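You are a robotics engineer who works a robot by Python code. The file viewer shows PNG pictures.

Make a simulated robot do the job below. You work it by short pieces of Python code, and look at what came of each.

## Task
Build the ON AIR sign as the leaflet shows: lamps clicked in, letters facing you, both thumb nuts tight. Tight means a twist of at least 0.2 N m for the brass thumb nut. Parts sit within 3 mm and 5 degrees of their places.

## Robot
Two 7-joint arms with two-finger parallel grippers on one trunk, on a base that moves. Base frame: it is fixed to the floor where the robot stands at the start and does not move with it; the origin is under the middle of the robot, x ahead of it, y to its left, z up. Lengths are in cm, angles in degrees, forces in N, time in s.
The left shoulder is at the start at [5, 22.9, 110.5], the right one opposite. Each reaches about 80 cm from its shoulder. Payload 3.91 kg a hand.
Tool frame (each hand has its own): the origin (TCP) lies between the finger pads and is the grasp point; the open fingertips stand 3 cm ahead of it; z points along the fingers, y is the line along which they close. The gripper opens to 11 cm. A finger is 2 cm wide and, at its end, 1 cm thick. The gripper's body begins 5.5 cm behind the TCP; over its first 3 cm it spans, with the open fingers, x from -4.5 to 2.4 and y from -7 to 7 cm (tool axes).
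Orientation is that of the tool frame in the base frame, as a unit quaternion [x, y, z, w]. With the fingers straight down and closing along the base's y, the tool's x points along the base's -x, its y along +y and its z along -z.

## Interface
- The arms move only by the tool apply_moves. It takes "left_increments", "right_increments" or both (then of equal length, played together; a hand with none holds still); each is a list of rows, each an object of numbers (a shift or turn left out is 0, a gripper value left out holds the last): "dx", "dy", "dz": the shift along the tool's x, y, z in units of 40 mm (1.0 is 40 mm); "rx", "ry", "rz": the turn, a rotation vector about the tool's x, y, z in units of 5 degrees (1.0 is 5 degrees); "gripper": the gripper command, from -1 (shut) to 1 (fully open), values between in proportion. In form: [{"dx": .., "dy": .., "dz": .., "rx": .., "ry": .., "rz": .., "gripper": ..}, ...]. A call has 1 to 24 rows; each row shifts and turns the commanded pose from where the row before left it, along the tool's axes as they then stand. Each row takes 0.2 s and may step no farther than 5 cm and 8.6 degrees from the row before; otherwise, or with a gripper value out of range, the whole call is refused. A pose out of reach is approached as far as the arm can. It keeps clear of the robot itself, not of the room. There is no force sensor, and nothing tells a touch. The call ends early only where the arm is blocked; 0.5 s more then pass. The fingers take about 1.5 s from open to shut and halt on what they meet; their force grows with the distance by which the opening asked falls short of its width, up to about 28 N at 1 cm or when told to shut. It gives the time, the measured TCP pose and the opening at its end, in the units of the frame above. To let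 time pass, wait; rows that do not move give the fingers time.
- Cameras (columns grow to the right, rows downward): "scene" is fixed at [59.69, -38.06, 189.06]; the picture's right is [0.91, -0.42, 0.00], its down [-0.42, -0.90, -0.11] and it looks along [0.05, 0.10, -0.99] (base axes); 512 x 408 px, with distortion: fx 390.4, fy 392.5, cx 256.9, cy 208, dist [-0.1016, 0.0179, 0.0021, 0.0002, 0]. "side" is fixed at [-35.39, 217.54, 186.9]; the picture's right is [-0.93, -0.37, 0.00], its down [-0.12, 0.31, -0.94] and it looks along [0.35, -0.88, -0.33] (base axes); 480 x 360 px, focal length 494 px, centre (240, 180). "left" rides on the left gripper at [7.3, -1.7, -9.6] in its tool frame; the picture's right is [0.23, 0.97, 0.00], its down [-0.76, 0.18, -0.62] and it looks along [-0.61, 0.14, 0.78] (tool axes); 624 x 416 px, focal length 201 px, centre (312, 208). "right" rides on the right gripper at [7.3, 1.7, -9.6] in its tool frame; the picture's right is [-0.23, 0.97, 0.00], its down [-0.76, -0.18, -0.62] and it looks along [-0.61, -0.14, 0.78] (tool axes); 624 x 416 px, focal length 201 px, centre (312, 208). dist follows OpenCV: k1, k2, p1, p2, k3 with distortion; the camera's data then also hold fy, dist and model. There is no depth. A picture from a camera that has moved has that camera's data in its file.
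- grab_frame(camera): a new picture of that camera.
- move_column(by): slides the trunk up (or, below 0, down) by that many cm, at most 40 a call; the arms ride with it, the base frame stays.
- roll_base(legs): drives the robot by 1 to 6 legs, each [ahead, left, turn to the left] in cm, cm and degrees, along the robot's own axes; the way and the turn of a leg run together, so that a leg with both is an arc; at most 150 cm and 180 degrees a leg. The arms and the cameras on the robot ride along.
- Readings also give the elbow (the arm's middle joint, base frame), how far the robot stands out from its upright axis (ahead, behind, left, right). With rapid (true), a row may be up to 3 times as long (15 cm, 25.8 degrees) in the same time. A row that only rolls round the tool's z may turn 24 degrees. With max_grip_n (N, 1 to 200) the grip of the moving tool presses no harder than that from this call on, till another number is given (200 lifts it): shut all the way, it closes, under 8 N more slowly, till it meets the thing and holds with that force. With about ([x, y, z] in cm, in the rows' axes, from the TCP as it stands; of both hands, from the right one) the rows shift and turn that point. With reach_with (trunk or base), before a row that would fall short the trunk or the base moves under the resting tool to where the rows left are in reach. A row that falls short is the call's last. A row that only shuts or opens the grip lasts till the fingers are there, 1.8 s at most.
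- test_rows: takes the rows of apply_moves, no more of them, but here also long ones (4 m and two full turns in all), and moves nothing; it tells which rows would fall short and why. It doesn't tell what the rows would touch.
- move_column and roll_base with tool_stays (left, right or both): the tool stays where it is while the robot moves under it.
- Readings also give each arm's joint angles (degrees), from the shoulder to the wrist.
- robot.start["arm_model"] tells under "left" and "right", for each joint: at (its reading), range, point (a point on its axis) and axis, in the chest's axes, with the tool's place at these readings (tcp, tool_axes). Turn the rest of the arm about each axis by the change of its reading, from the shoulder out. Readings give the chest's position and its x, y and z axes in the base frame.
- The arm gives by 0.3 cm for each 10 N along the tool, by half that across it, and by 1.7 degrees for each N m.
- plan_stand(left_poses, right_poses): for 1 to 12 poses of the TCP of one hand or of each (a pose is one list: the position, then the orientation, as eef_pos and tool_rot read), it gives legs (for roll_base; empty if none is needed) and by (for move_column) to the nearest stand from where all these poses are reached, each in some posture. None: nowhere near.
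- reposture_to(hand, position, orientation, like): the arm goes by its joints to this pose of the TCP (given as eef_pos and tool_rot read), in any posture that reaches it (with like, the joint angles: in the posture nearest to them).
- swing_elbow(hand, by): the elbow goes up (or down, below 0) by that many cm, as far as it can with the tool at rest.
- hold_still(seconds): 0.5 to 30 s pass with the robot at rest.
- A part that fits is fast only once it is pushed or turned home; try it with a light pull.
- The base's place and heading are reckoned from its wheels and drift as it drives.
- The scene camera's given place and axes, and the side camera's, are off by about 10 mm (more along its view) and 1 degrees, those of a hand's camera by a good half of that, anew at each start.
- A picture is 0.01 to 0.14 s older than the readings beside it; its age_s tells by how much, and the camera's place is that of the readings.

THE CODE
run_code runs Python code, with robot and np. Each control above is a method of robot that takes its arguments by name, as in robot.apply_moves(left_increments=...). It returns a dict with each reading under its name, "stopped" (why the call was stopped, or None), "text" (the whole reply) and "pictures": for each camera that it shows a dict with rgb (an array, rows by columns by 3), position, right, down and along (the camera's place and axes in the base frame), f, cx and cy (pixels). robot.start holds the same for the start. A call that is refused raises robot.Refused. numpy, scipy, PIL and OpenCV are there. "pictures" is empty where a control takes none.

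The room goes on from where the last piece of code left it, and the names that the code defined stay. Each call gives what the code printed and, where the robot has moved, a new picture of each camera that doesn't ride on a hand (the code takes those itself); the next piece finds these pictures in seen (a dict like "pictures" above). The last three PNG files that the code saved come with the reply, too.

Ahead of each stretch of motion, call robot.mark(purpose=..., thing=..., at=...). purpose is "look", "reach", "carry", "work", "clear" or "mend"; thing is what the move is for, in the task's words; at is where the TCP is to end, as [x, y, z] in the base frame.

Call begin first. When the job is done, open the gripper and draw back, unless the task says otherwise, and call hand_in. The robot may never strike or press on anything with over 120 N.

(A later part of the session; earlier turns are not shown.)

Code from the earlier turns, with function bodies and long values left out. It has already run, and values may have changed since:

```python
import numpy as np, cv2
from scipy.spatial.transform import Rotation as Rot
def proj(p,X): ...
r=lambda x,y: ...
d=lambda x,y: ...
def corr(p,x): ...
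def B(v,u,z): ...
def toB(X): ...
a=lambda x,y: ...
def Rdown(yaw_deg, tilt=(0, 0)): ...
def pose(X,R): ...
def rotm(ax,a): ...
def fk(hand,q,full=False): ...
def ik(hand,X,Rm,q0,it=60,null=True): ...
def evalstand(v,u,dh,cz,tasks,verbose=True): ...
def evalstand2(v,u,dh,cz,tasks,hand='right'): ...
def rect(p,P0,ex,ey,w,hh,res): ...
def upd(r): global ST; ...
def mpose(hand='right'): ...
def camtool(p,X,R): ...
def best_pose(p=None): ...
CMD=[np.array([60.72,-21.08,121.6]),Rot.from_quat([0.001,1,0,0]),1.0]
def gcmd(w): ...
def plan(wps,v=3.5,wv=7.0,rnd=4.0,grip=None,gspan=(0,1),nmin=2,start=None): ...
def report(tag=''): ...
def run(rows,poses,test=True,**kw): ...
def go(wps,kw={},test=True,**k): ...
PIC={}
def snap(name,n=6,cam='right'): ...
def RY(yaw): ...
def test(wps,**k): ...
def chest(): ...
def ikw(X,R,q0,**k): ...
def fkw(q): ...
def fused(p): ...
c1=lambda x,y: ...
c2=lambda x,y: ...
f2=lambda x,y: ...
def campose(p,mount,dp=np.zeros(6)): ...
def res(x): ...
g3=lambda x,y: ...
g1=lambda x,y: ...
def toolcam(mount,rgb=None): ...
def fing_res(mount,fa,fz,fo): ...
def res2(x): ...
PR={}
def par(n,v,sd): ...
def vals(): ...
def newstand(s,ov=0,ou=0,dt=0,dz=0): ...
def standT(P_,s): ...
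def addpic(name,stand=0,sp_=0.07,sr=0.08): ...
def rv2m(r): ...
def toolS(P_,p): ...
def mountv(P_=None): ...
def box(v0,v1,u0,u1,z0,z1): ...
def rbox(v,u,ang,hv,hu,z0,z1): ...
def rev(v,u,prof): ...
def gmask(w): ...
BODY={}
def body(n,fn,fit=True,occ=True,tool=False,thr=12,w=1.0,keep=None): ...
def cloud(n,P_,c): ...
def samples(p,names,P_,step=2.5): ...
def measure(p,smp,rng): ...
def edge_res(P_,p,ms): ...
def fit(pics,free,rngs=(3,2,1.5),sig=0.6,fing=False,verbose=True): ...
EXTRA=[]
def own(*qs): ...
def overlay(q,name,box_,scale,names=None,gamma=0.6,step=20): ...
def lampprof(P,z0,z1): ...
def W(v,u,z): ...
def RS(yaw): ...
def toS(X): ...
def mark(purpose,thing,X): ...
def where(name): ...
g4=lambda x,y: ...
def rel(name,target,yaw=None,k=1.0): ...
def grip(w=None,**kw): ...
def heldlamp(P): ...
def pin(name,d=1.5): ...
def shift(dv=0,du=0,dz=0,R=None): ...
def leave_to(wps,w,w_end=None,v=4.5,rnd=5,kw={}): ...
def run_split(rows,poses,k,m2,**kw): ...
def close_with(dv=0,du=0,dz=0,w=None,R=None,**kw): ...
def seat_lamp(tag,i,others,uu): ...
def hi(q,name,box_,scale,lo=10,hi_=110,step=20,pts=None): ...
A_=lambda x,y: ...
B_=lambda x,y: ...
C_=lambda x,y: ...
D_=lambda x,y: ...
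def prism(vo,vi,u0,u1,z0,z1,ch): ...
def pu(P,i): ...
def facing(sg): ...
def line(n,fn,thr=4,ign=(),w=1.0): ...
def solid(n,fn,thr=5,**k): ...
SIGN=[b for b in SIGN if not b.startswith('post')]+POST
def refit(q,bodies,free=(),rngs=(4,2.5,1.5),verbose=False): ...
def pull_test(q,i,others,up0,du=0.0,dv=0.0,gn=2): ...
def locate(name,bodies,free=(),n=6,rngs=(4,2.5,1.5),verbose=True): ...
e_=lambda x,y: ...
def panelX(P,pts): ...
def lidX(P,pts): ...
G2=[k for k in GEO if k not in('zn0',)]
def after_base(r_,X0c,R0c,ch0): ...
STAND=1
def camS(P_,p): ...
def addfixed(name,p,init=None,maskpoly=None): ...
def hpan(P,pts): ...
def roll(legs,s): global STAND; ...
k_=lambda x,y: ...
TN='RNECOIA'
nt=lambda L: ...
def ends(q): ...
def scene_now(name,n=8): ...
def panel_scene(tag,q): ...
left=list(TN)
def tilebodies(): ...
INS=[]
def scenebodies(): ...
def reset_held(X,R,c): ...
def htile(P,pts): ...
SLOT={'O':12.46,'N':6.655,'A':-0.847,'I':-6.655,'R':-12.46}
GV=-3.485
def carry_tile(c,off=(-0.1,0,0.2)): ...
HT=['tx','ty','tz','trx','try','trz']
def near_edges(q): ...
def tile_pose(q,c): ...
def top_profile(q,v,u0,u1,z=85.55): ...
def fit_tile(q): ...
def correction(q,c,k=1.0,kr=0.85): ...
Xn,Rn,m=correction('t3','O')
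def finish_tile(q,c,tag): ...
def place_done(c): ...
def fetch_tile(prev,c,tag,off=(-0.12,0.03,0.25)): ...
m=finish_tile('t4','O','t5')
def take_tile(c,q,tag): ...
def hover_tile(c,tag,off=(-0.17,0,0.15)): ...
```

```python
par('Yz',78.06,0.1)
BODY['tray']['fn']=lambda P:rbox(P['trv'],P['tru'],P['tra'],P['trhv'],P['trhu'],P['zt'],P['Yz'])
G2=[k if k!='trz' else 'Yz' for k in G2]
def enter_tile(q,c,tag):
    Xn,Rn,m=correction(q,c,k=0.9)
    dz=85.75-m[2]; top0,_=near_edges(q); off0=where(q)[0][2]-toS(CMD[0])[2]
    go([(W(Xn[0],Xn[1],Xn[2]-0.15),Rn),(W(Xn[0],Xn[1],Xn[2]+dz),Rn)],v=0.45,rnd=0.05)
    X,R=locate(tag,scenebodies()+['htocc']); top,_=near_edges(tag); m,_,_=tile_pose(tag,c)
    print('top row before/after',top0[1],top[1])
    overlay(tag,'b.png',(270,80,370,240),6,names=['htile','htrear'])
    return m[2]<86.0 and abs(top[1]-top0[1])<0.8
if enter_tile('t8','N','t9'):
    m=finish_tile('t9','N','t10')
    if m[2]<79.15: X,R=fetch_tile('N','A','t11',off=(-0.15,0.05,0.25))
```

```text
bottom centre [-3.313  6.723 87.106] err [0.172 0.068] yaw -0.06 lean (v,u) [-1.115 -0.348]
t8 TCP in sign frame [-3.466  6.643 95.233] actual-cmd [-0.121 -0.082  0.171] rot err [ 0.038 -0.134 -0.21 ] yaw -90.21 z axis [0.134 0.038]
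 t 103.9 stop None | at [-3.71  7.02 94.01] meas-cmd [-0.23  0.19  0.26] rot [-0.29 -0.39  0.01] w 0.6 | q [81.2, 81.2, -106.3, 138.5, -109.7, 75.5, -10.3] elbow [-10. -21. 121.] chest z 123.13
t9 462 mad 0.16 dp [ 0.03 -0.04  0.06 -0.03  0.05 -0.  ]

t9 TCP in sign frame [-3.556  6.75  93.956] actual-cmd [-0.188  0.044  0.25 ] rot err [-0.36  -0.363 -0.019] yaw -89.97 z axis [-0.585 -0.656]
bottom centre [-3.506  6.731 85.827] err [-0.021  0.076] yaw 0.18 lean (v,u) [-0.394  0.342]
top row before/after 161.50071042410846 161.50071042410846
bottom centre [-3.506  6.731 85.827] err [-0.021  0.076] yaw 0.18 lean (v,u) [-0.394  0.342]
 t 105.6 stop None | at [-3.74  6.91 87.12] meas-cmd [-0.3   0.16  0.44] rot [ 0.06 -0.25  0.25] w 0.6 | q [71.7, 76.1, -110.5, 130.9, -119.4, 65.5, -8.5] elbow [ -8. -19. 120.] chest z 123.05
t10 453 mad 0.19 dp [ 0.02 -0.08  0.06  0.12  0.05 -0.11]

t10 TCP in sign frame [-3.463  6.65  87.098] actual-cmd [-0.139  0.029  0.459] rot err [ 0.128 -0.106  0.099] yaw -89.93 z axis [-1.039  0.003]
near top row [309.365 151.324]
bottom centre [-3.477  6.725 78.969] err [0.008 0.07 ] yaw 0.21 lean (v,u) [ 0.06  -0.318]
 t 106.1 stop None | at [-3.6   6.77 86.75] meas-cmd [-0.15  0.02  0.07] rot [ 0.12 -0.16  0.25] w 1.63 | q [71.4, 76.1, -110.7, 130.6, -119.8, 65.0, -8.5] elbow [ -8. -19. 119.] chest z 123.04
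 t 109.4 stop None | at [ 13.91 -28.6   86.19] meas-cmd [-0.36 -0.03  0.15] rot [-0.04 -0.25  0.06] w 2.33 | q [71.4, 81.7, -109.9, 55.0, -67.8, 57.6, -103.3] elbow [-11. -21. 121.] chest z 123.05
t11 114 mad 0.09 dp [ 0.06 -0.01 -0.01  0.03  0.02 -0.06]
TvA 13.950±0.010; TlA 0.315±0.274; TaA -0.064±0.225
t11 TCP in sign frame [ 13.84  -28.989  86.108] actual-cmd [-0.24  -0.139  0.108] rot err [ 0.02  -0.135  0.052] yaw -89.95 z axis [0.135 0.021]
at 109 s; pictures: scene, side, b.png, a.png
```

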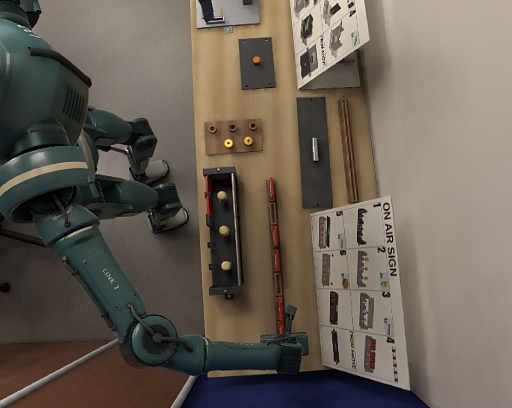

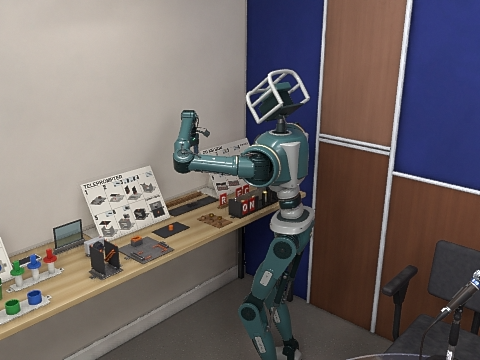

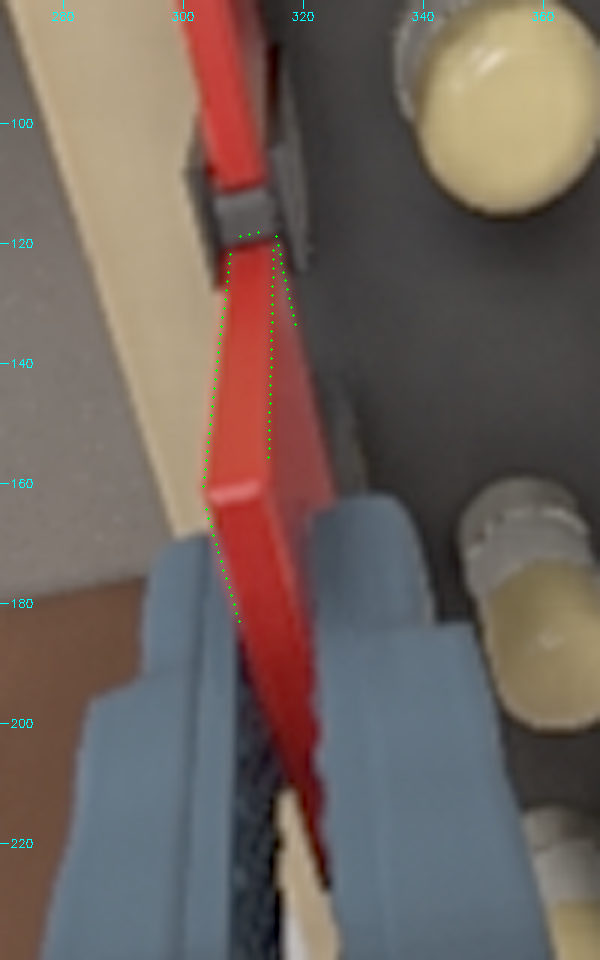

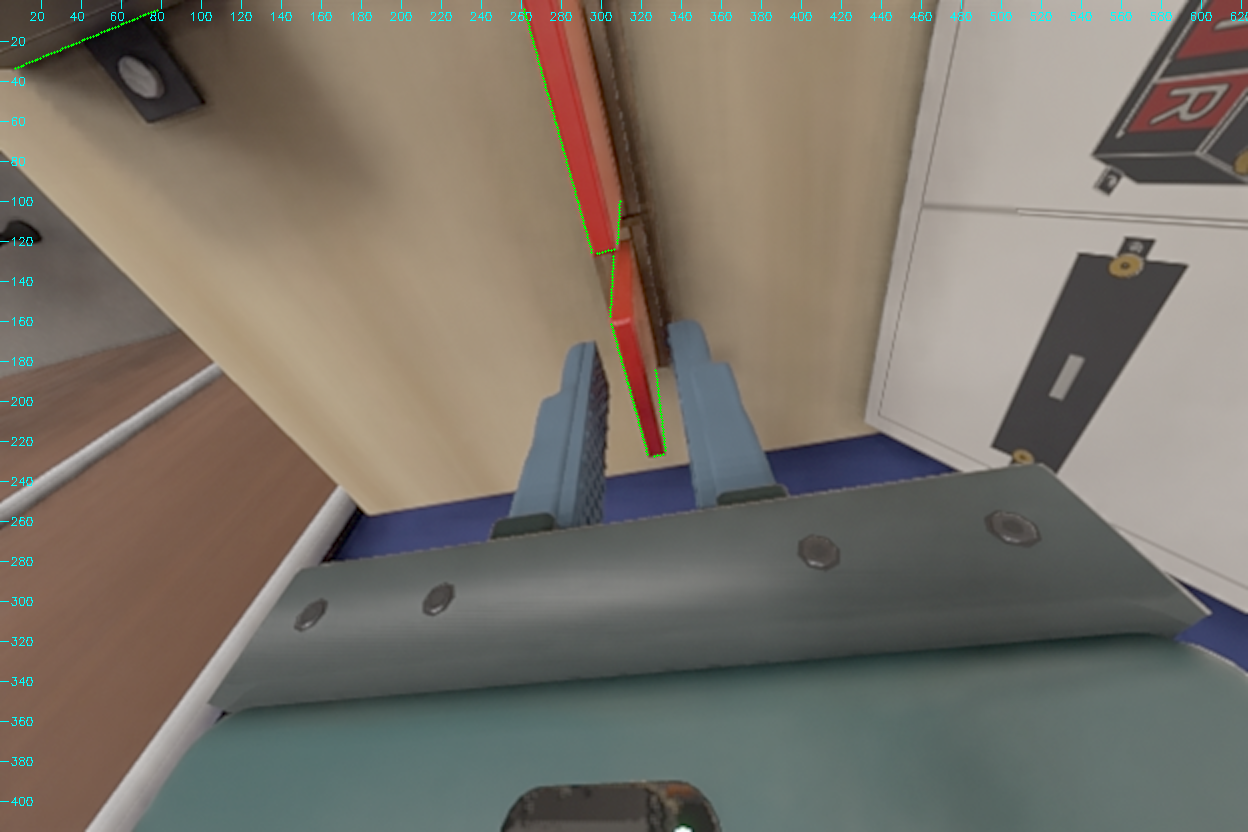

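```python
def RT():
    o,A=standT(vals(),STAND); return Rot.from_rotvec(A@np.radians([0.1,1.1,0.1]))*RS(-90)
def carry_tile(c,off=(-0.17,0,0.15)):
    P_=vals(); su=SLOT[c]-P_['tx']; zt_=86.53+0.5+7.5+P_['tz']; X0=toS(CMD[0])
    mark('carry','letter '+c,W(GV,su,87.1))
    tgt=np.array([GV-0.01,su,zt_])-off
    return go([(W(X0[0],X0[1],96.6),RS(-90)),(W(tgt[0],tgt[1],96.6),RT()),(W(*tgt),RT())],v=4.2,rnd=[6,1.5])
def hover_tile(c,tag,off=(-0.15,-0.04,0.15)):
    carry_tile(c,off=np.array(off))
    X,R=locate(tag,scenebodies()+['htocc']); fit_tile(tag); tile_pose(tag,c)
    overlay(tag,'b.png',(200,0,440,240),4.5,names=scenebodies()+['htile','htrear'])
if take_tile('A','t11','t12'): hover_tile('A','t13')
```

```text
t 110.7 stop None | at [ 14.09 -28.39  86.23] meas-cmd [-0.26  0.05  0.19] rot [ 0.  0. -0.] w 0.63 | q [71.5, 81.6, -109.8, 55.3, -68.3, 57.8, -102.6] elbow [-11. -21. 120.] chest z 123.04
t12 71 mad 0.05 dp [-0.05 -0.   -0.01  0.    0.01 -0.01]

t12 TCP in sign frame [ 13.881 -28.703  86.071] actual-cmd [-0.28   0.015  0.071] rot err [-0.04   0.013  0.043] yaw -89.96 z axis [-0.013 -0.04 ]
tile top centre in tool [-0.097  0.07   0.543]
 t 113.7 stop None | at [-3.39 -0.49 95.02] meas-cmd [0.01 0.1  0.05] rot [ 0.12  0.01 -0.04] w 0.63 | q [78.3, 98.9, -100.3, 137.7, -104.2, 74.4, -30.0] elbow [-18. -25. 123.] chest z 122.42
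t13 441 mad 0.15 dp [-0.02  0.01  0.05  0.02 -0.03  0.04]

t13 TCP in sign frame [-3.352 -0.654 94.965] actual-cmd [-0.007  0.056  0.041] rot err [ 0.16  -0.001 -0.046] yaw -89.95 z axis [-1.099  0.26 ]
t13 47 mad 0.14 dp [-0.02  0.01  0.05  0.02 -0.03  0.04]
tx -0.189±0.025; ty 0.026±0.024; tz 0.530±0.047; trx -0.930±0.157; try 0.403±0.165; trz -0.113±0.553
top [309.998 166.331] bot [312.39  121.894] [-0.6  0.5]
bottom centre [-3.359 -0.754 86.934] err [0.126 0.093] yaw 0.16 lean (v,u) [ 0.17  -0.664]
at 114 s; pictures: scene, side, b.png
```

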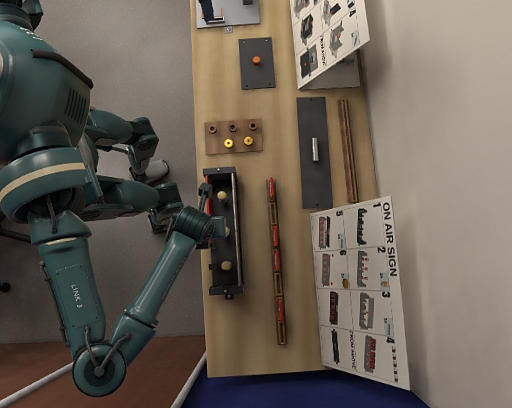

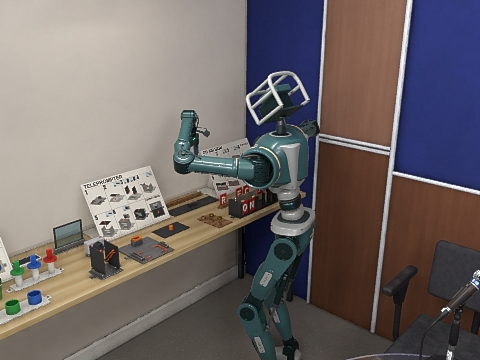

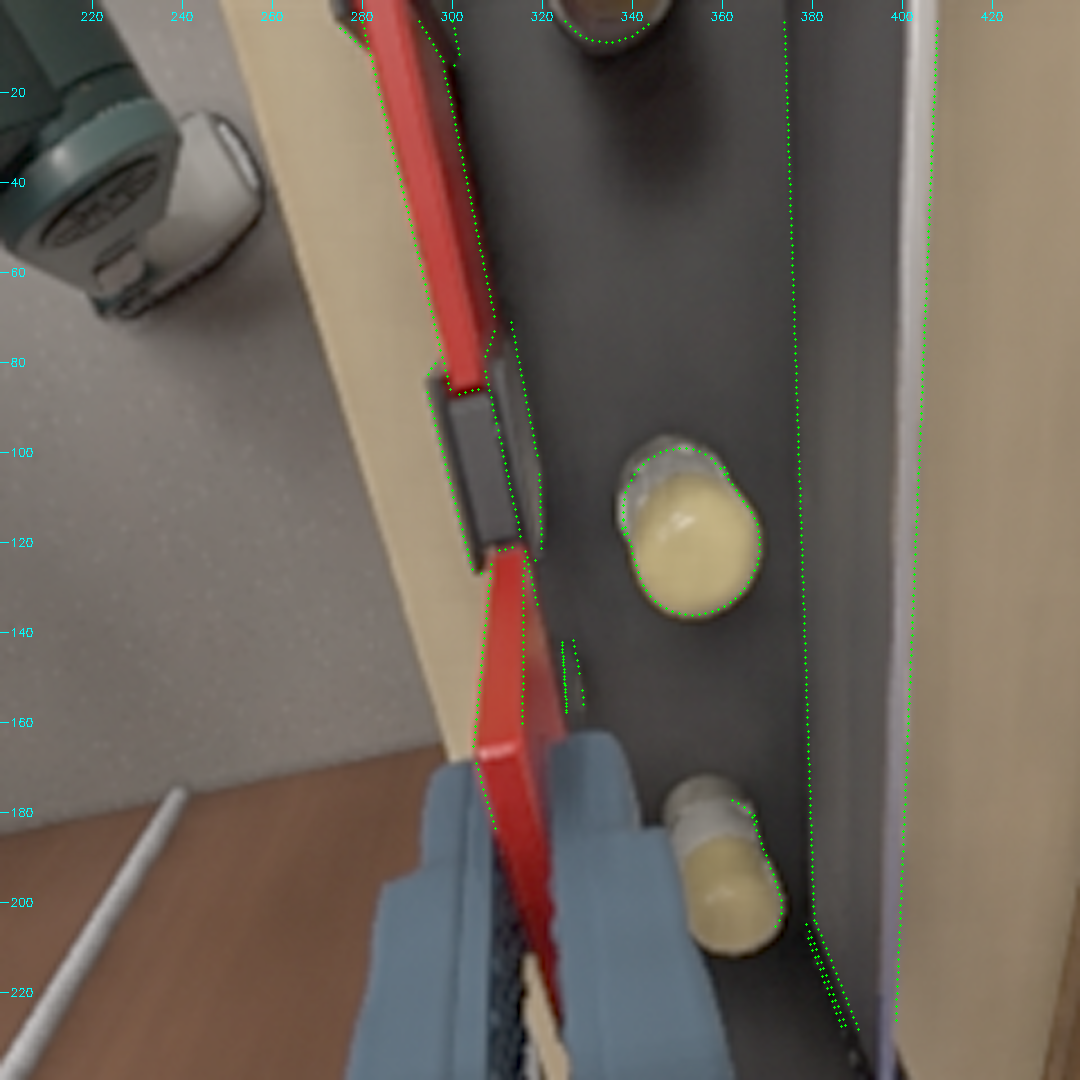

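```python
if enter_tile('t13','A','t14'):
    m=finish_tile('t14','A','t15')
    if m[2]<79.15: X,R=fetch_tile('A','I','t16',off=(-0.2,0,0.15))
```

```text
bottom centre [-3.359 -0.754 86.934] err [0.126 0.093] yaw 0.16 lean (v,u) [ 0.17  -0.664]
t13 TCP in sign frame [-3.352 -0.654 94.965] actual-cmd [-0.007  0.056  0.041] rot err [ 0.16  -0.001 -0.046] yaw -89.95 z axis [-1.099  0.26 ]
 t 114.9 stop None | at [-3.68 -0.32 93.92] meas-cmd [-0.15  0.27  0.14] rot [ 0.26 -0.25 -0.06] w 0.63 | q [76.9, 98.1, -101.5, 137.7, -106.8, 72.9, -28.4] elbow [-18. -24. 123.] chest z 122.42
t14 484 mad 0.17 dp [ 0.04 -0.11  0.14  0.01  0.02  0.04]

t14 TCP in sign frame [-3.578 -0.592 93.961] actual-cmd [-0.099  0.123  0.221] rot err [ 0.212 -0.192 -0.024] yaw -90.06 z axis [-0.764 -0.25 ]
bottom centre [-3.538 -0.764 85.931] err [-0.053  0.083] yaw 0.05 lean (v,u) [-0.165 -0.152]
top row before/after 166.43031598924344 166.43031598924344
bottom centre [-3.538 -0.764 85.931] err [-0.053  0.083] yaw 0.05 lean (v,u) [-0.165 -0.152]
 t 116.6 stop None | at [-3.55 -0.43 87.08] meas-cmd [-0.07  0.22  0.47] rot [ 0.31 -0.17 -0.03] w 0.63 | q [68.7, 91.0, -108.0, 130.5, -116.8, 61.5, -24.1] elbow [-15. -23. 121.] chest z 122.53
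t15 473 mad 0.18 dp [-0.03  0.03  0.11  0.11  0.03  0.01]

t15 TCP in sign frame [-3.544 -0.614 87.068] actual-cmd [-0.119  0.157  0.499] rot err [ 0.378 -0.089  0.023] yaw -90.04 z axis [-0.949 -0.161]
near top row [310.073 166.43 ]
bottom centre [-3.53  -0.774 79.038] err [-0.045  0.073] yaw 0.07 lean (v,u) [ 0.02  -0.242]
 t 117.4 stop None | at [-3.76 -0.46 86.69] meas-cmd [-0.28  0.18  0.08] rot [-0.13 -0.   -0.03] w 1.63 | q [68.4, 90.4, -108.3, 130.3, -117.6, 61.6, -23.3] elbow [-15. -23. 122.] chest z 122.49
 t 120.2 stop None | at [ 14.09 -22.05  86.06] meas-cmd [-0.18 -0.13 -0.08] rot [-0.    0.    0.06] w 2.31 | q [70.0, 84.0, -102.5, 70.5, -80.1, 58.9, -86.6] elbow [-12. -22. 120.] chest z 122.47
t16 186 mad 0.17 dp [-0.05  0.02 -0.09 -0.05 -0.02 -0.02]
TvI 13.913±0.022; TlI 0.461±0.229; TaI 0.326±0.176
t16 TCP in sign frame [ 13.943 -22.317  85.889] actual-cmd [-0.187 -0.117 -0.211] rot err [-0.025  0.027  0.025] yaw -89.97 z axis [-0.027 -0.025]
at 120 s; pictures: scene, side, b.png, a.png
```

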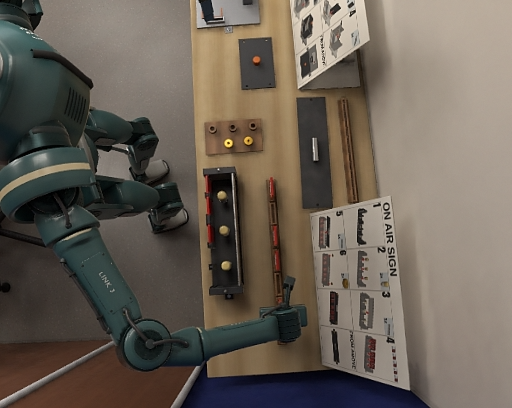

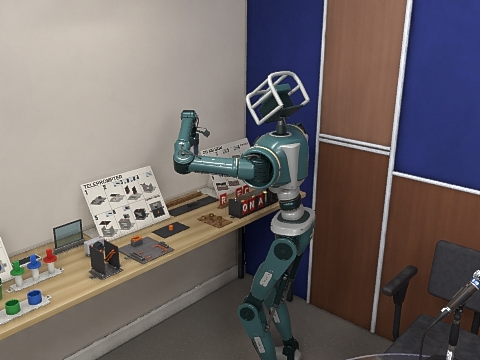

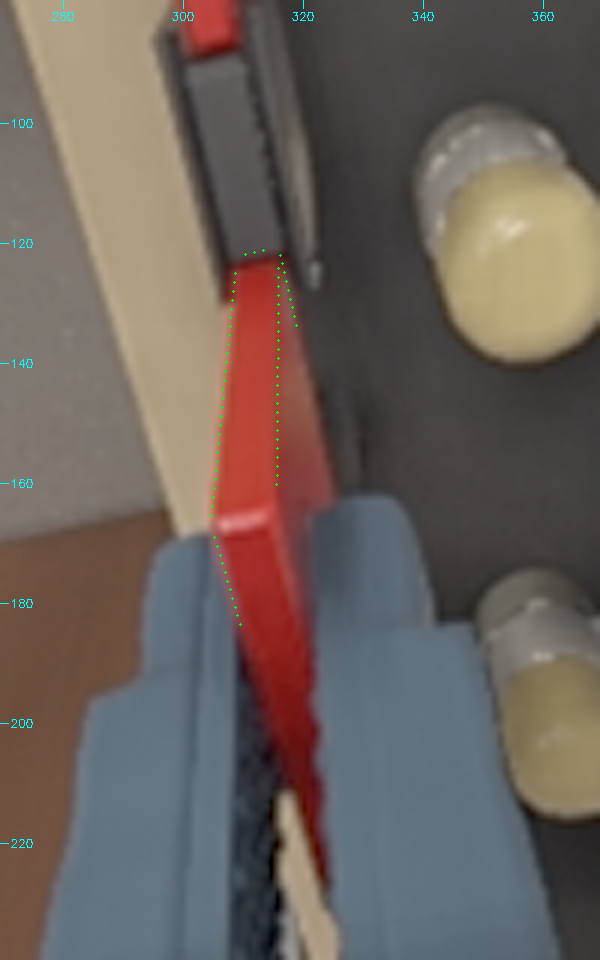

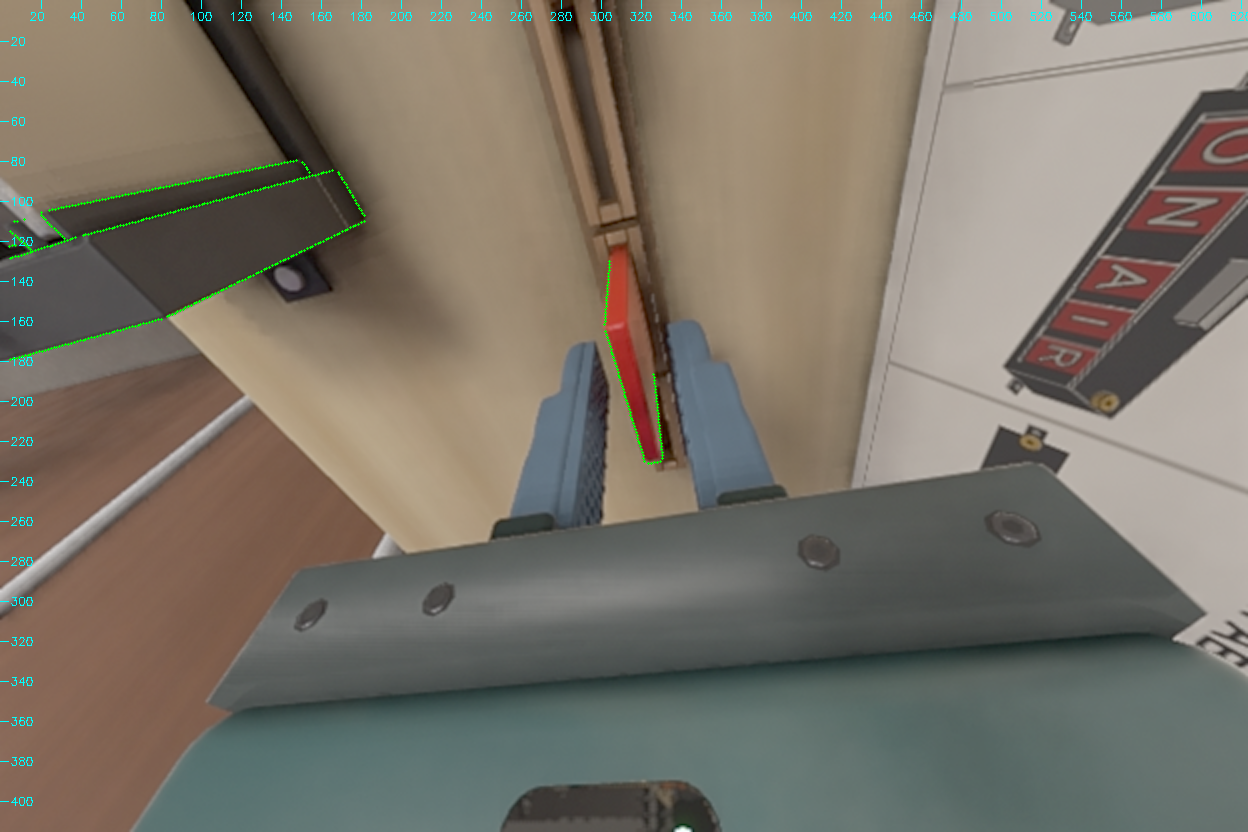

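```python
if take_tile('I','t16','t17'): hover_tile('I','t18',off=(-0.1,0.05,0.05))
```

```text
t 121.8 stop None | at [ 13.87 -21.72  86.22] meas-cmd [-0.34  0.11  0.08] rot [ 0.1   0.35 -0.  ] w 0.62 | q [70.1, 84.1, -102.4, 70.9, -80.4, 59.2, -86.1] elbow [-12. -22. 120.] chest z 122.47
t17 134 mad 0.16 dp [-0.08 -0.06 -0.14 -0.01 -0.02 -0.02]

t17 TCP in sign frame [ 13.786 -22.11   85.985] actual-cmd [-0.284  0.007 -0.115] rot err [ 0.053  0.281 -0.022] yaw -90.02 z axis [-0.281  0.053]
tile top centre in tool [-0.09   0.129  0.456]
 t 124.2 stop None | at [-3.72 -6.4  95.06] meas-cmd [-0.32  0.09  0.08] rot [ 0.05 -0.09 -0.04] w 0.62 | q [81.1, 110.0, -102.9, 134.3, -102.3, 73.3, -44.8] elbow [-25. -25. 123.] chest z 122.44
t18 488 mad 0.18 dp [ 0.01 -0.04  0.06 -0.04 -0.04  0.01]

t18 TCP in sign frame [-3.685 -6.651 95.028] actual-cmd [-0.29  -0.036  0.091] rot err [ 0.054 -0.17  -0.017] yaw -89.92 z axis [-0.93   0.153]
t18 47 mad 0.09 dp [ 0.01 -0.04  0.06 -0.04 -0.04  0.01]
tx -0.106±0.024; ty 0.036±0.023; tz 0.456±0.047; trx -0.712±0.151; try 0.187±0.166; trz -0.002±0.548
top [309.953 165.345] bot [312.133 121.509] [-0.3  0.4]
bottom centre [-3.685 -6.711 87.071] err [-0.2   -0.056] yaw 0.08 lean (v,u) [ 0.219 -0.341]
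at 124 s; pictures: scene, side, b.png
```

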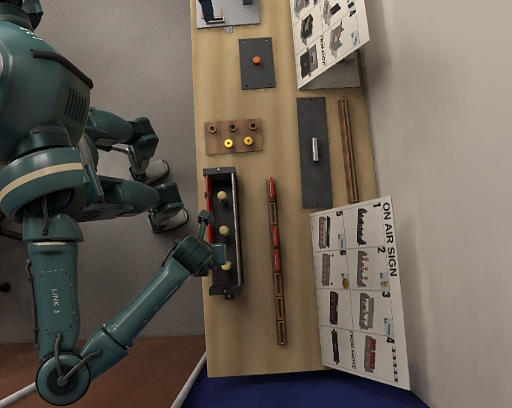

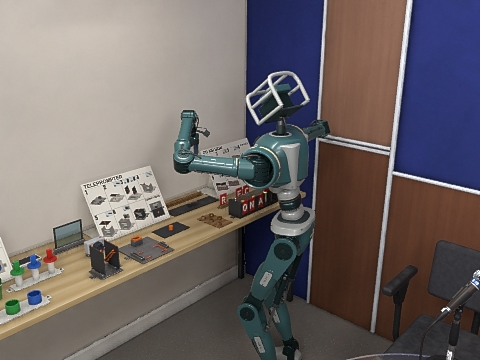

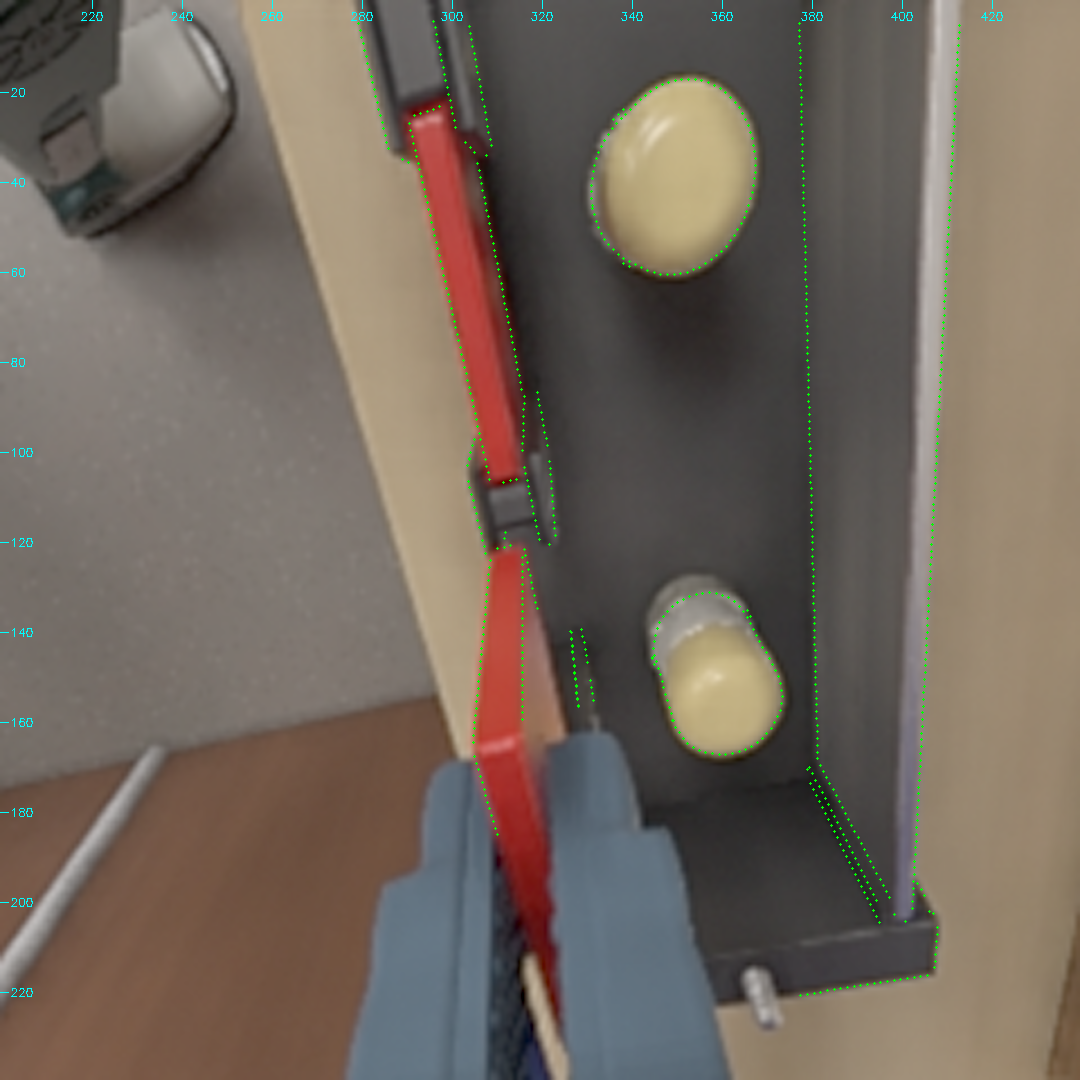

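```python
if enter_tile('t18','I','t19'):
    m=finish_tile('t19','I','t20')
    if m[2]<79.15: X,R=fetch_tile('I','R','t21',off=(-0.15,0.1,0.15))
```

```text
bottom centre [-3.685 -6.711 87.071] err [-0.2   -0.056] yaw 0.08 lean (v,u) [ 0.219 -0.341]
t18 TCP in sign frame [-3.685 -6.651 95.028] actual-cmd [-0.29  -0.036  0.091] rot err [ 0.054 -0.17  -0.017] yaw -89.92 z axis [-0.93   0.153]
 t 125.6 stop None | at [-3.44 -6.37 93.77] meas-cmd [-0.2   0.03  0.11] rot [0.41 0.2  0.03] w 0.62 | q [79.9, 108.4, -104.6, 132.9, -103.7, 70.9, -44.2] elbow [-24. -26. 124.] chest z 122.44
t19 526 mad 0.19 dp [ 0.01 -0.09  0.01 -0.03 -0.03  0.04]

t19 TCP in sign frame [-3.425 -6.594 93.752] actual-cmd [-0.185 -0.068  0.137] rot err [0.386 0.072 0.089] yaw -89.88 z axis [-0.987  0.195]
bottom centre [-3.433 -6.647 85.796] err [0.052 0.008] yaw 0.12 lean (v,u) [ 0.275 -0.384]
top row before/after 165.3071153359441 165.3071153359441
bottom centre [-3.433 -6.647 85.796] err [0.052 0.008] yaw 0.12 lean (v,u) [ 0.275 -0.384]
 t 127.4 stop None | at [-3.45 -6.34 87.12] meas-cmd [-0.15  0.04  0.5 ] rot [0.24 0.02 0.09] w 0.62 | q [73.5, 100.4, -113.0, 126.6, -112.7, 58.1, -38.3] elbow [-20. -25. 123.] chest z 122.51
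t20 415 mad 0.23 dp [ 0.04 -0.01 -0.05 -0.02 -0.15  0.03]

t20 TCP in sign frame [-3.458 -6.531 86.986] actual-cmd [-0.157 -0.026  0.407] rot err [ 0.214 -0.104  0.03 ] yaw -90.00 z axis [-0.673 -0.167]
near top row [309.97  165.307]
bottom centre [-3.423 -6.635 79.03 ] err [0.062 0.02 ] yaw -0.00 lean (v,u) [-0.04 -0.02]
 t 128.0 stop None | at [-3.5  -6.37 86.74] meas-cmd [-0.2   0.01  0.12] rot [0.24 0.02 0.09] w 1.61 | q [73.3, 100.1, -113.4, 126.4, -113.2, 57.6, -37.9] elbow [-20. -25. 123.] chest z 122.33
 t 130.8 stop None | at [13.67 11.18 86.52] meas-cmd [-0.29  0.19  0.38] rot [ 0.19 -0.13  0.06] w 2.42 | q [77.3, 56.8, -104.4, 94.9, -100.0, 65.6, -29.2] elbow [ -1. -12. 118.] chest z 122.64
t21 497 mad 0.19 dp [-0.02  0.09 -0.11 -0.27  0.05  0.09]
TvR 13.919±0.014; TlR 0.059±0.248; TaR 0.651±0.179
t21 TCP in sign frame [13.749 10.854 86.305] actual-cmd [-0.367  0.145  0.205] rot err [-0.12  -0.235  0.086] yaw -89.91 z axis [ 0.235 -0.12 ]
at 131 s; pictures: scene, side, b.png, a.png
```

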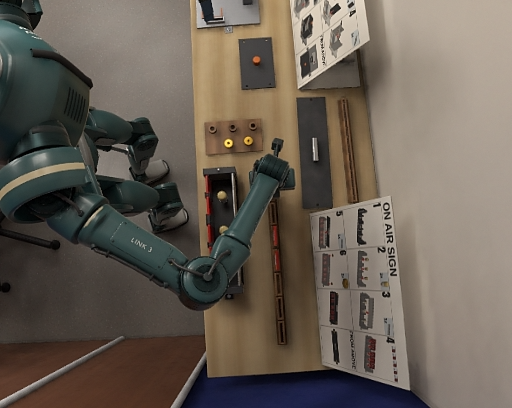

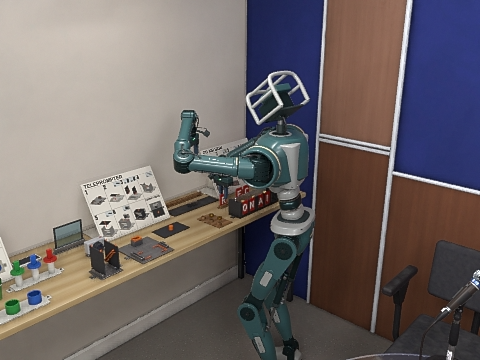

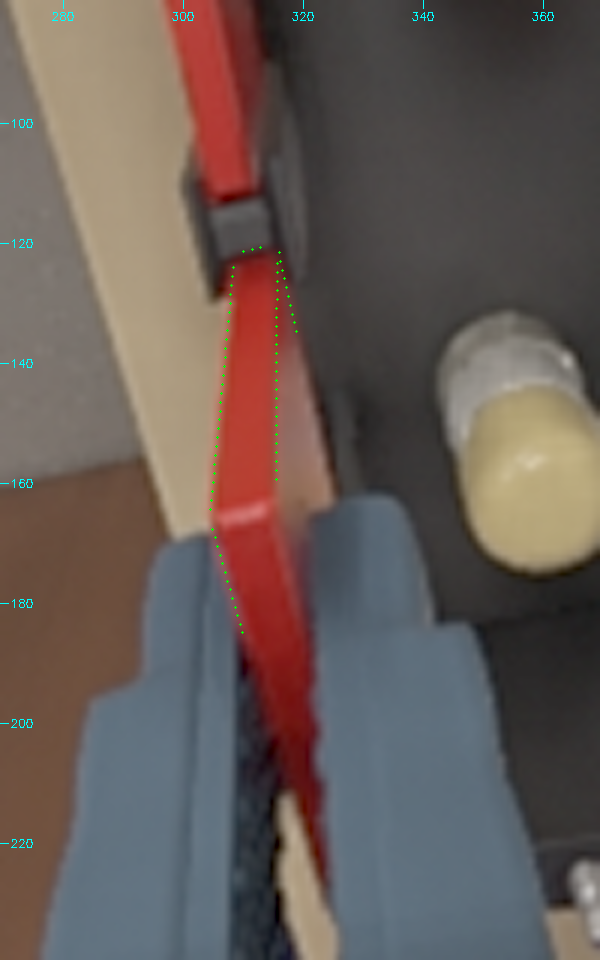

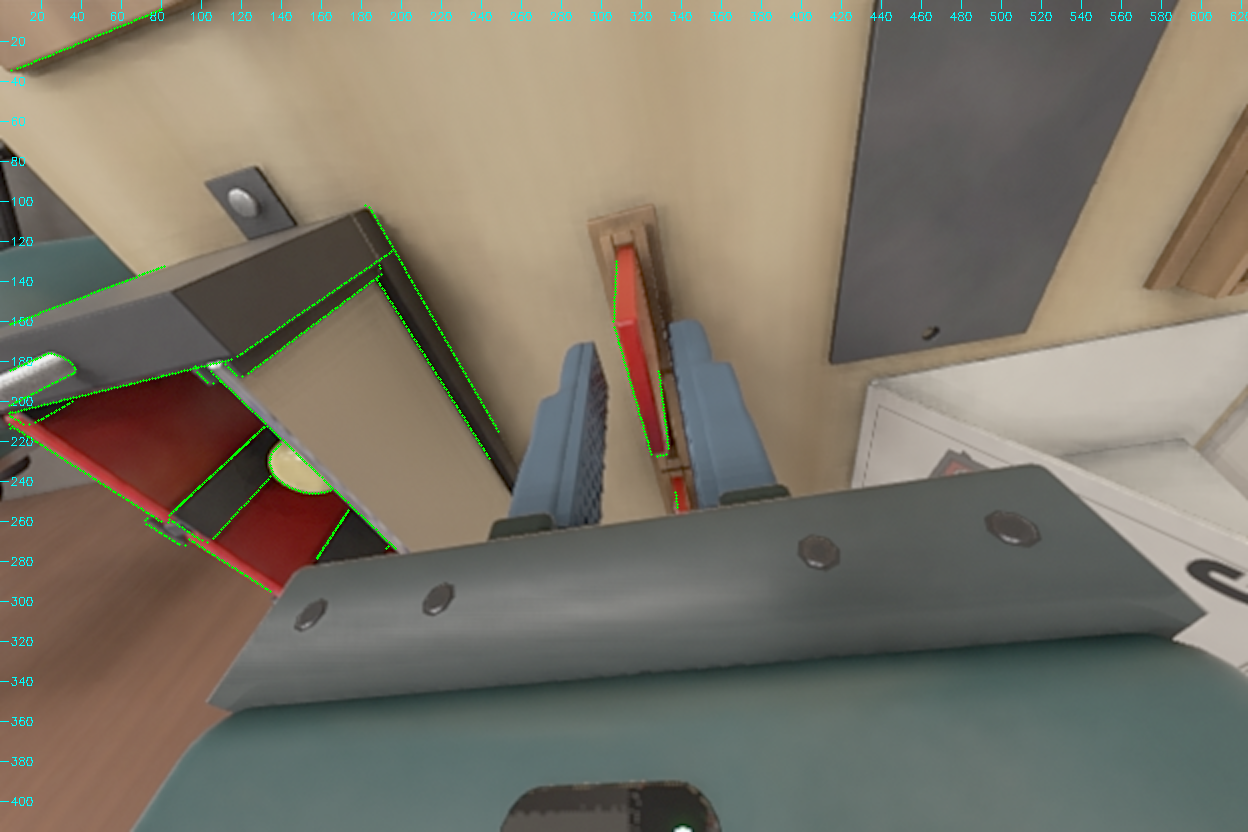

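```python
if take_tile('R','t21','t22'): hover_tile('R','t23',off=(-0.2,0.0,0.1))
```

```text
t 132.1 stop None | at [13.75 11.12 86.41] meas-cmd [-0.35  0.16  0.27] rot [0.16 0.03 0.06] w 0.68 | q [77.1, 56.7, -104.4, 94.5, -99.7, 65.5, -29.6] elbow [ -1. -12. 118.] chest z 122.64
t22 422 mad 0.16 dp [-0.05  0.08 -0.09 -0.08 -0.05  0.07]

t22 TCP in sign frame [13.886 10.774 86.23 ] actual-cmd [-0.37   0.098  0.13 ] rot err [ 0.133 -0.092  0.098] yaw -89.90 z axis [0.092 0.133]
tile top centre in tool [0.032 0.032 0.702]
 t 134.9 stop None | at [ -3.65 -12.34  95.  ] meas-cmd [-0.41  0.03 -0.17] rot [ 0.31 -0.12 -0.04] w 0.67 | q [85.0, 117.8, -104.6, 127.7, -99.3, 74.1, -59.7] elbow [-29. -26. 123.] chest z 122.29
t23 312 mad 0.19 dp [ 0.06 -0.06  0.09 -0.04 -0.05  0.03]

t23 TCP in sign frame [ -3.641 -12.624  95.082] actual-cmd [-0.346 -0.132 -0.05 ] rot err [ 0.239 -0.248 -0.004] yaw -89.90 z axis [-0.852  0.338]
t23 47 mad 0.13 dp [ 0.06 -0.06  0.09 -0.04 -0.05  0.03]
tx -0.040±0.024; ty 0.038±0.022; tz 0.703±0.048; trx -0.957±0.154; try 0.140±0.165; trz -0.076±0.538
top [309.604 162.004] bot [312.306 119.711] [-0.3  0.5]
bottom centre [ -3.599 -12.597  86.879] err [-0.114 -0.137] yaw 0.17 lean (v,u) [-0.105 -0.48 ]
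at 135 s; pictures: scene, side, b.png
```

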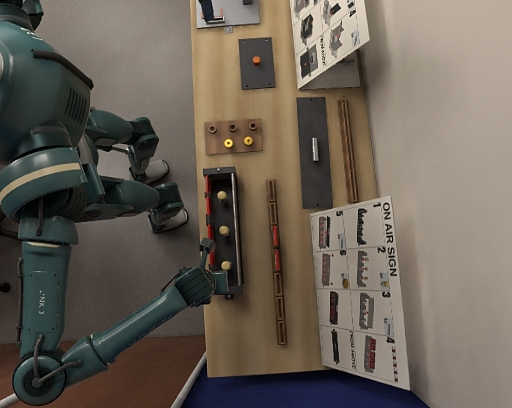

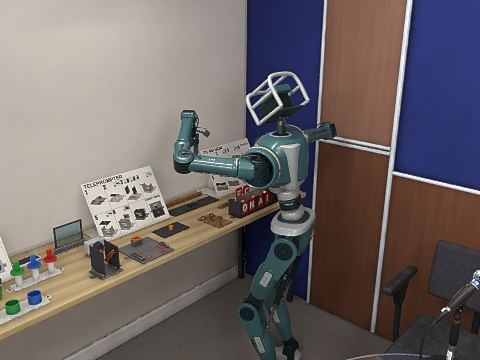

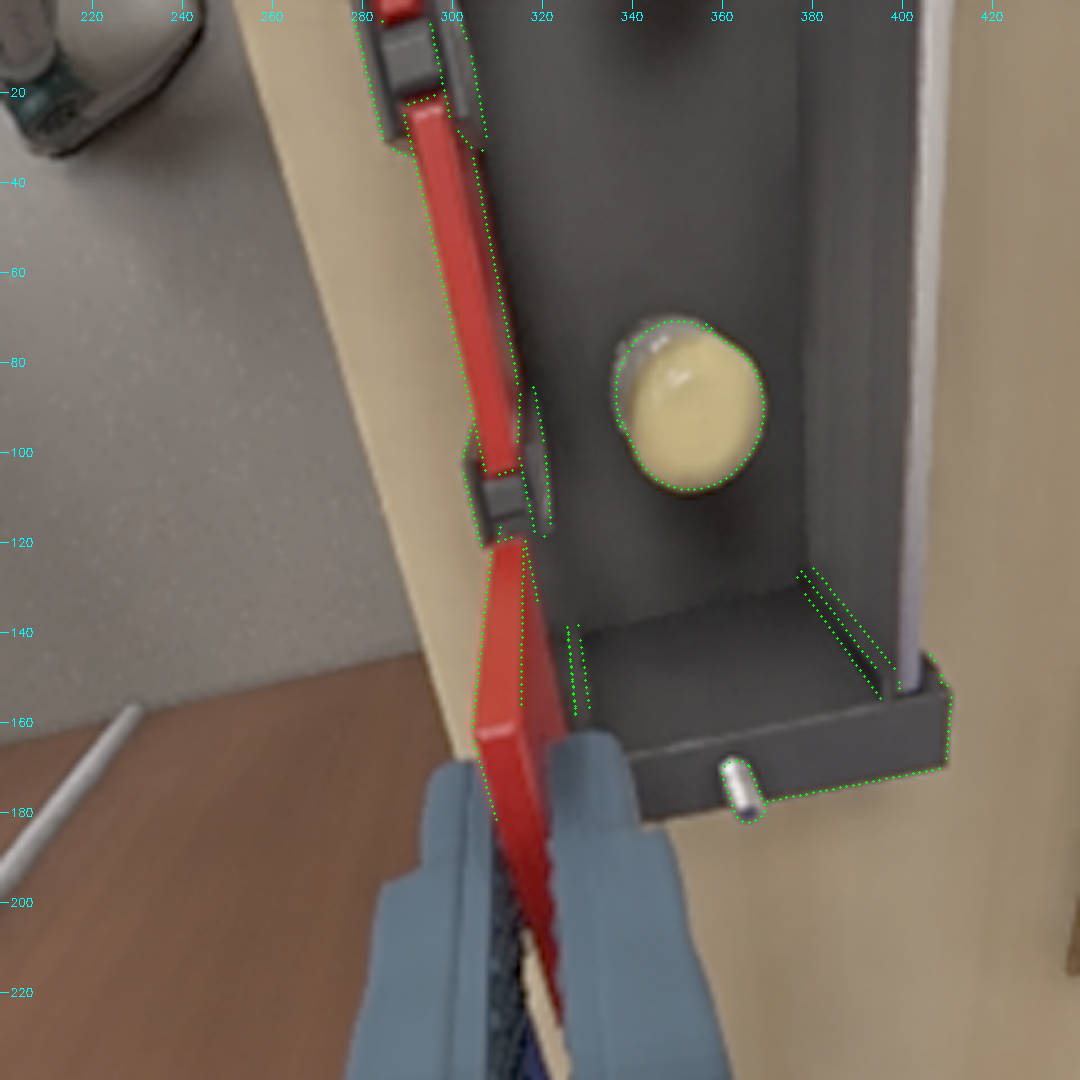

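```python
if enter_tile('t23','R','t24'):
    m=finish_tile('t24','R','t25')
P_=vals(); print({k:round(P_[k],3) for k in ('dv','du','da','dhv','dhu','dz','dho','dhr','gh','gw','gz','tv','tu','rt','zst','zw')})
dv_,du_=P_['dv'],P_['du']
test([(W(GV,-12.4,92),RS(-90)),(W(dv_,du_,92),RS(-91.7)),(W(dv_,du_,81.5),RS(-91.7)),(W(dv_,du_,93),RS(-91.7)),(W(0,0,93),RS(-90))])
q,e,mg=ikw(W(dv_,du_,81.5),RS(-91.7),[75,25,-98,40,-88,70,-55]); print(q,e,mg)
```

```text
bottom centre [ -3.599 -12.597  86.879] err [-0.114 -0.137] yaw 0.17 lean (v,u) [-0.105 -0.48 ]
t23 TCP in sign frame [ -3.641 -12.624  95.082] actual-cmd [-0.346 -0.132 -0.05 ] rot err [ 0.239 -0.248 -0.004] yaw -89.90 z axis [-0.852  0.338]
 t 136.1 stop None | at [ -3.58 -12.13  94.19] meas-cmd [-0.45  0.05  0.14] rot [ 0.08 -0.32  0.11] w 0.67 | q [84.2, 116.3, -106.1, 127.3, -100.9, 72.5, -58.1] elbow [-28. -26. 123.] chest z 122.29
t24 343 mad 0.17 dp [ 0.08 -0.06 -0.03 -0.02 -0.04 -0.01]

t24 TCP in sign frame [ -3.483 -12.336  94.106] actual-cmd [-0.305 -0.025  0.103] rot err [-0.024 -0.351  0.136] yaw -89.91 z axis [-0.838 -0.332]
bottom centre [ -3.44  -12.405  85.903] err [0.045 0.055] yaw 0.16 lean (v,u) [-0.119  0.19 ]
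top row before/after 161.92602680343688 161.92602680343688
bottom centre [ -3.44  -12.405  85.903] err [0.045 0.055] yaw 0.16 lean (v,u) [-0.119  0.19 ]
 t 138.0 stop None | at [ -3.4  -12.15  87.18] meas-cmd [-0.25  0.09  0.28] rot [ 0.02 -0.13  0.03] w 0.67 | q [81.6, 108.9, -118.1, 121.1, -107.5, 59.2, -53.9] elbow [-25. -26. 123.] chest z 122.33
t25 375 mad 0.24 dp [ 0.02 -0.01  0.07 -0.03 -0.04  0.05]

t25 TCP in sign frame [ -3.452 -12.341  87.205] actual-cmd [-0.246  0.028  0.345] rot err [-0.051 -0.202  0.078] yaw -90.05 z axis [-1.047 -0.262]
near top row [309.682 162.282]
bottom centre [ -3.438 -12.4    79.002] err [0.047 0.06 ] yaw 0.02 lean (v,u) [0.09  0.122]
{'dv': np.float64(27.52), 'du': np.float64(21.795), 'da': np.float64(-1.713), 'dhv': np.float64(4.405), 'dhu': np.float64(16.825), 'dz': np.float64(77.988), 'dho': np.float64(15.958), 'dhr': np.float64(0.363), 'gh': np.float64(3.453), 'gw': np.float64(0.644), 'gz': np.float64(80.225), 'tv': np.float64(0.038), 'tu': np.float64(15.927), 'rt': np.float64(0.29), 'zst': np.float64(88.096), 'zw': np.float64(86.527)}
every row is in reach
[ 68.533  13.514 -88.203  22.182 -95.013  69.492 -59.488] 1.0919305434303454e-11 [101.467  36.514  58.797  20.182  68.987  45.508 112.512]
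at 138 s; pictures: scene, side, b.png
```

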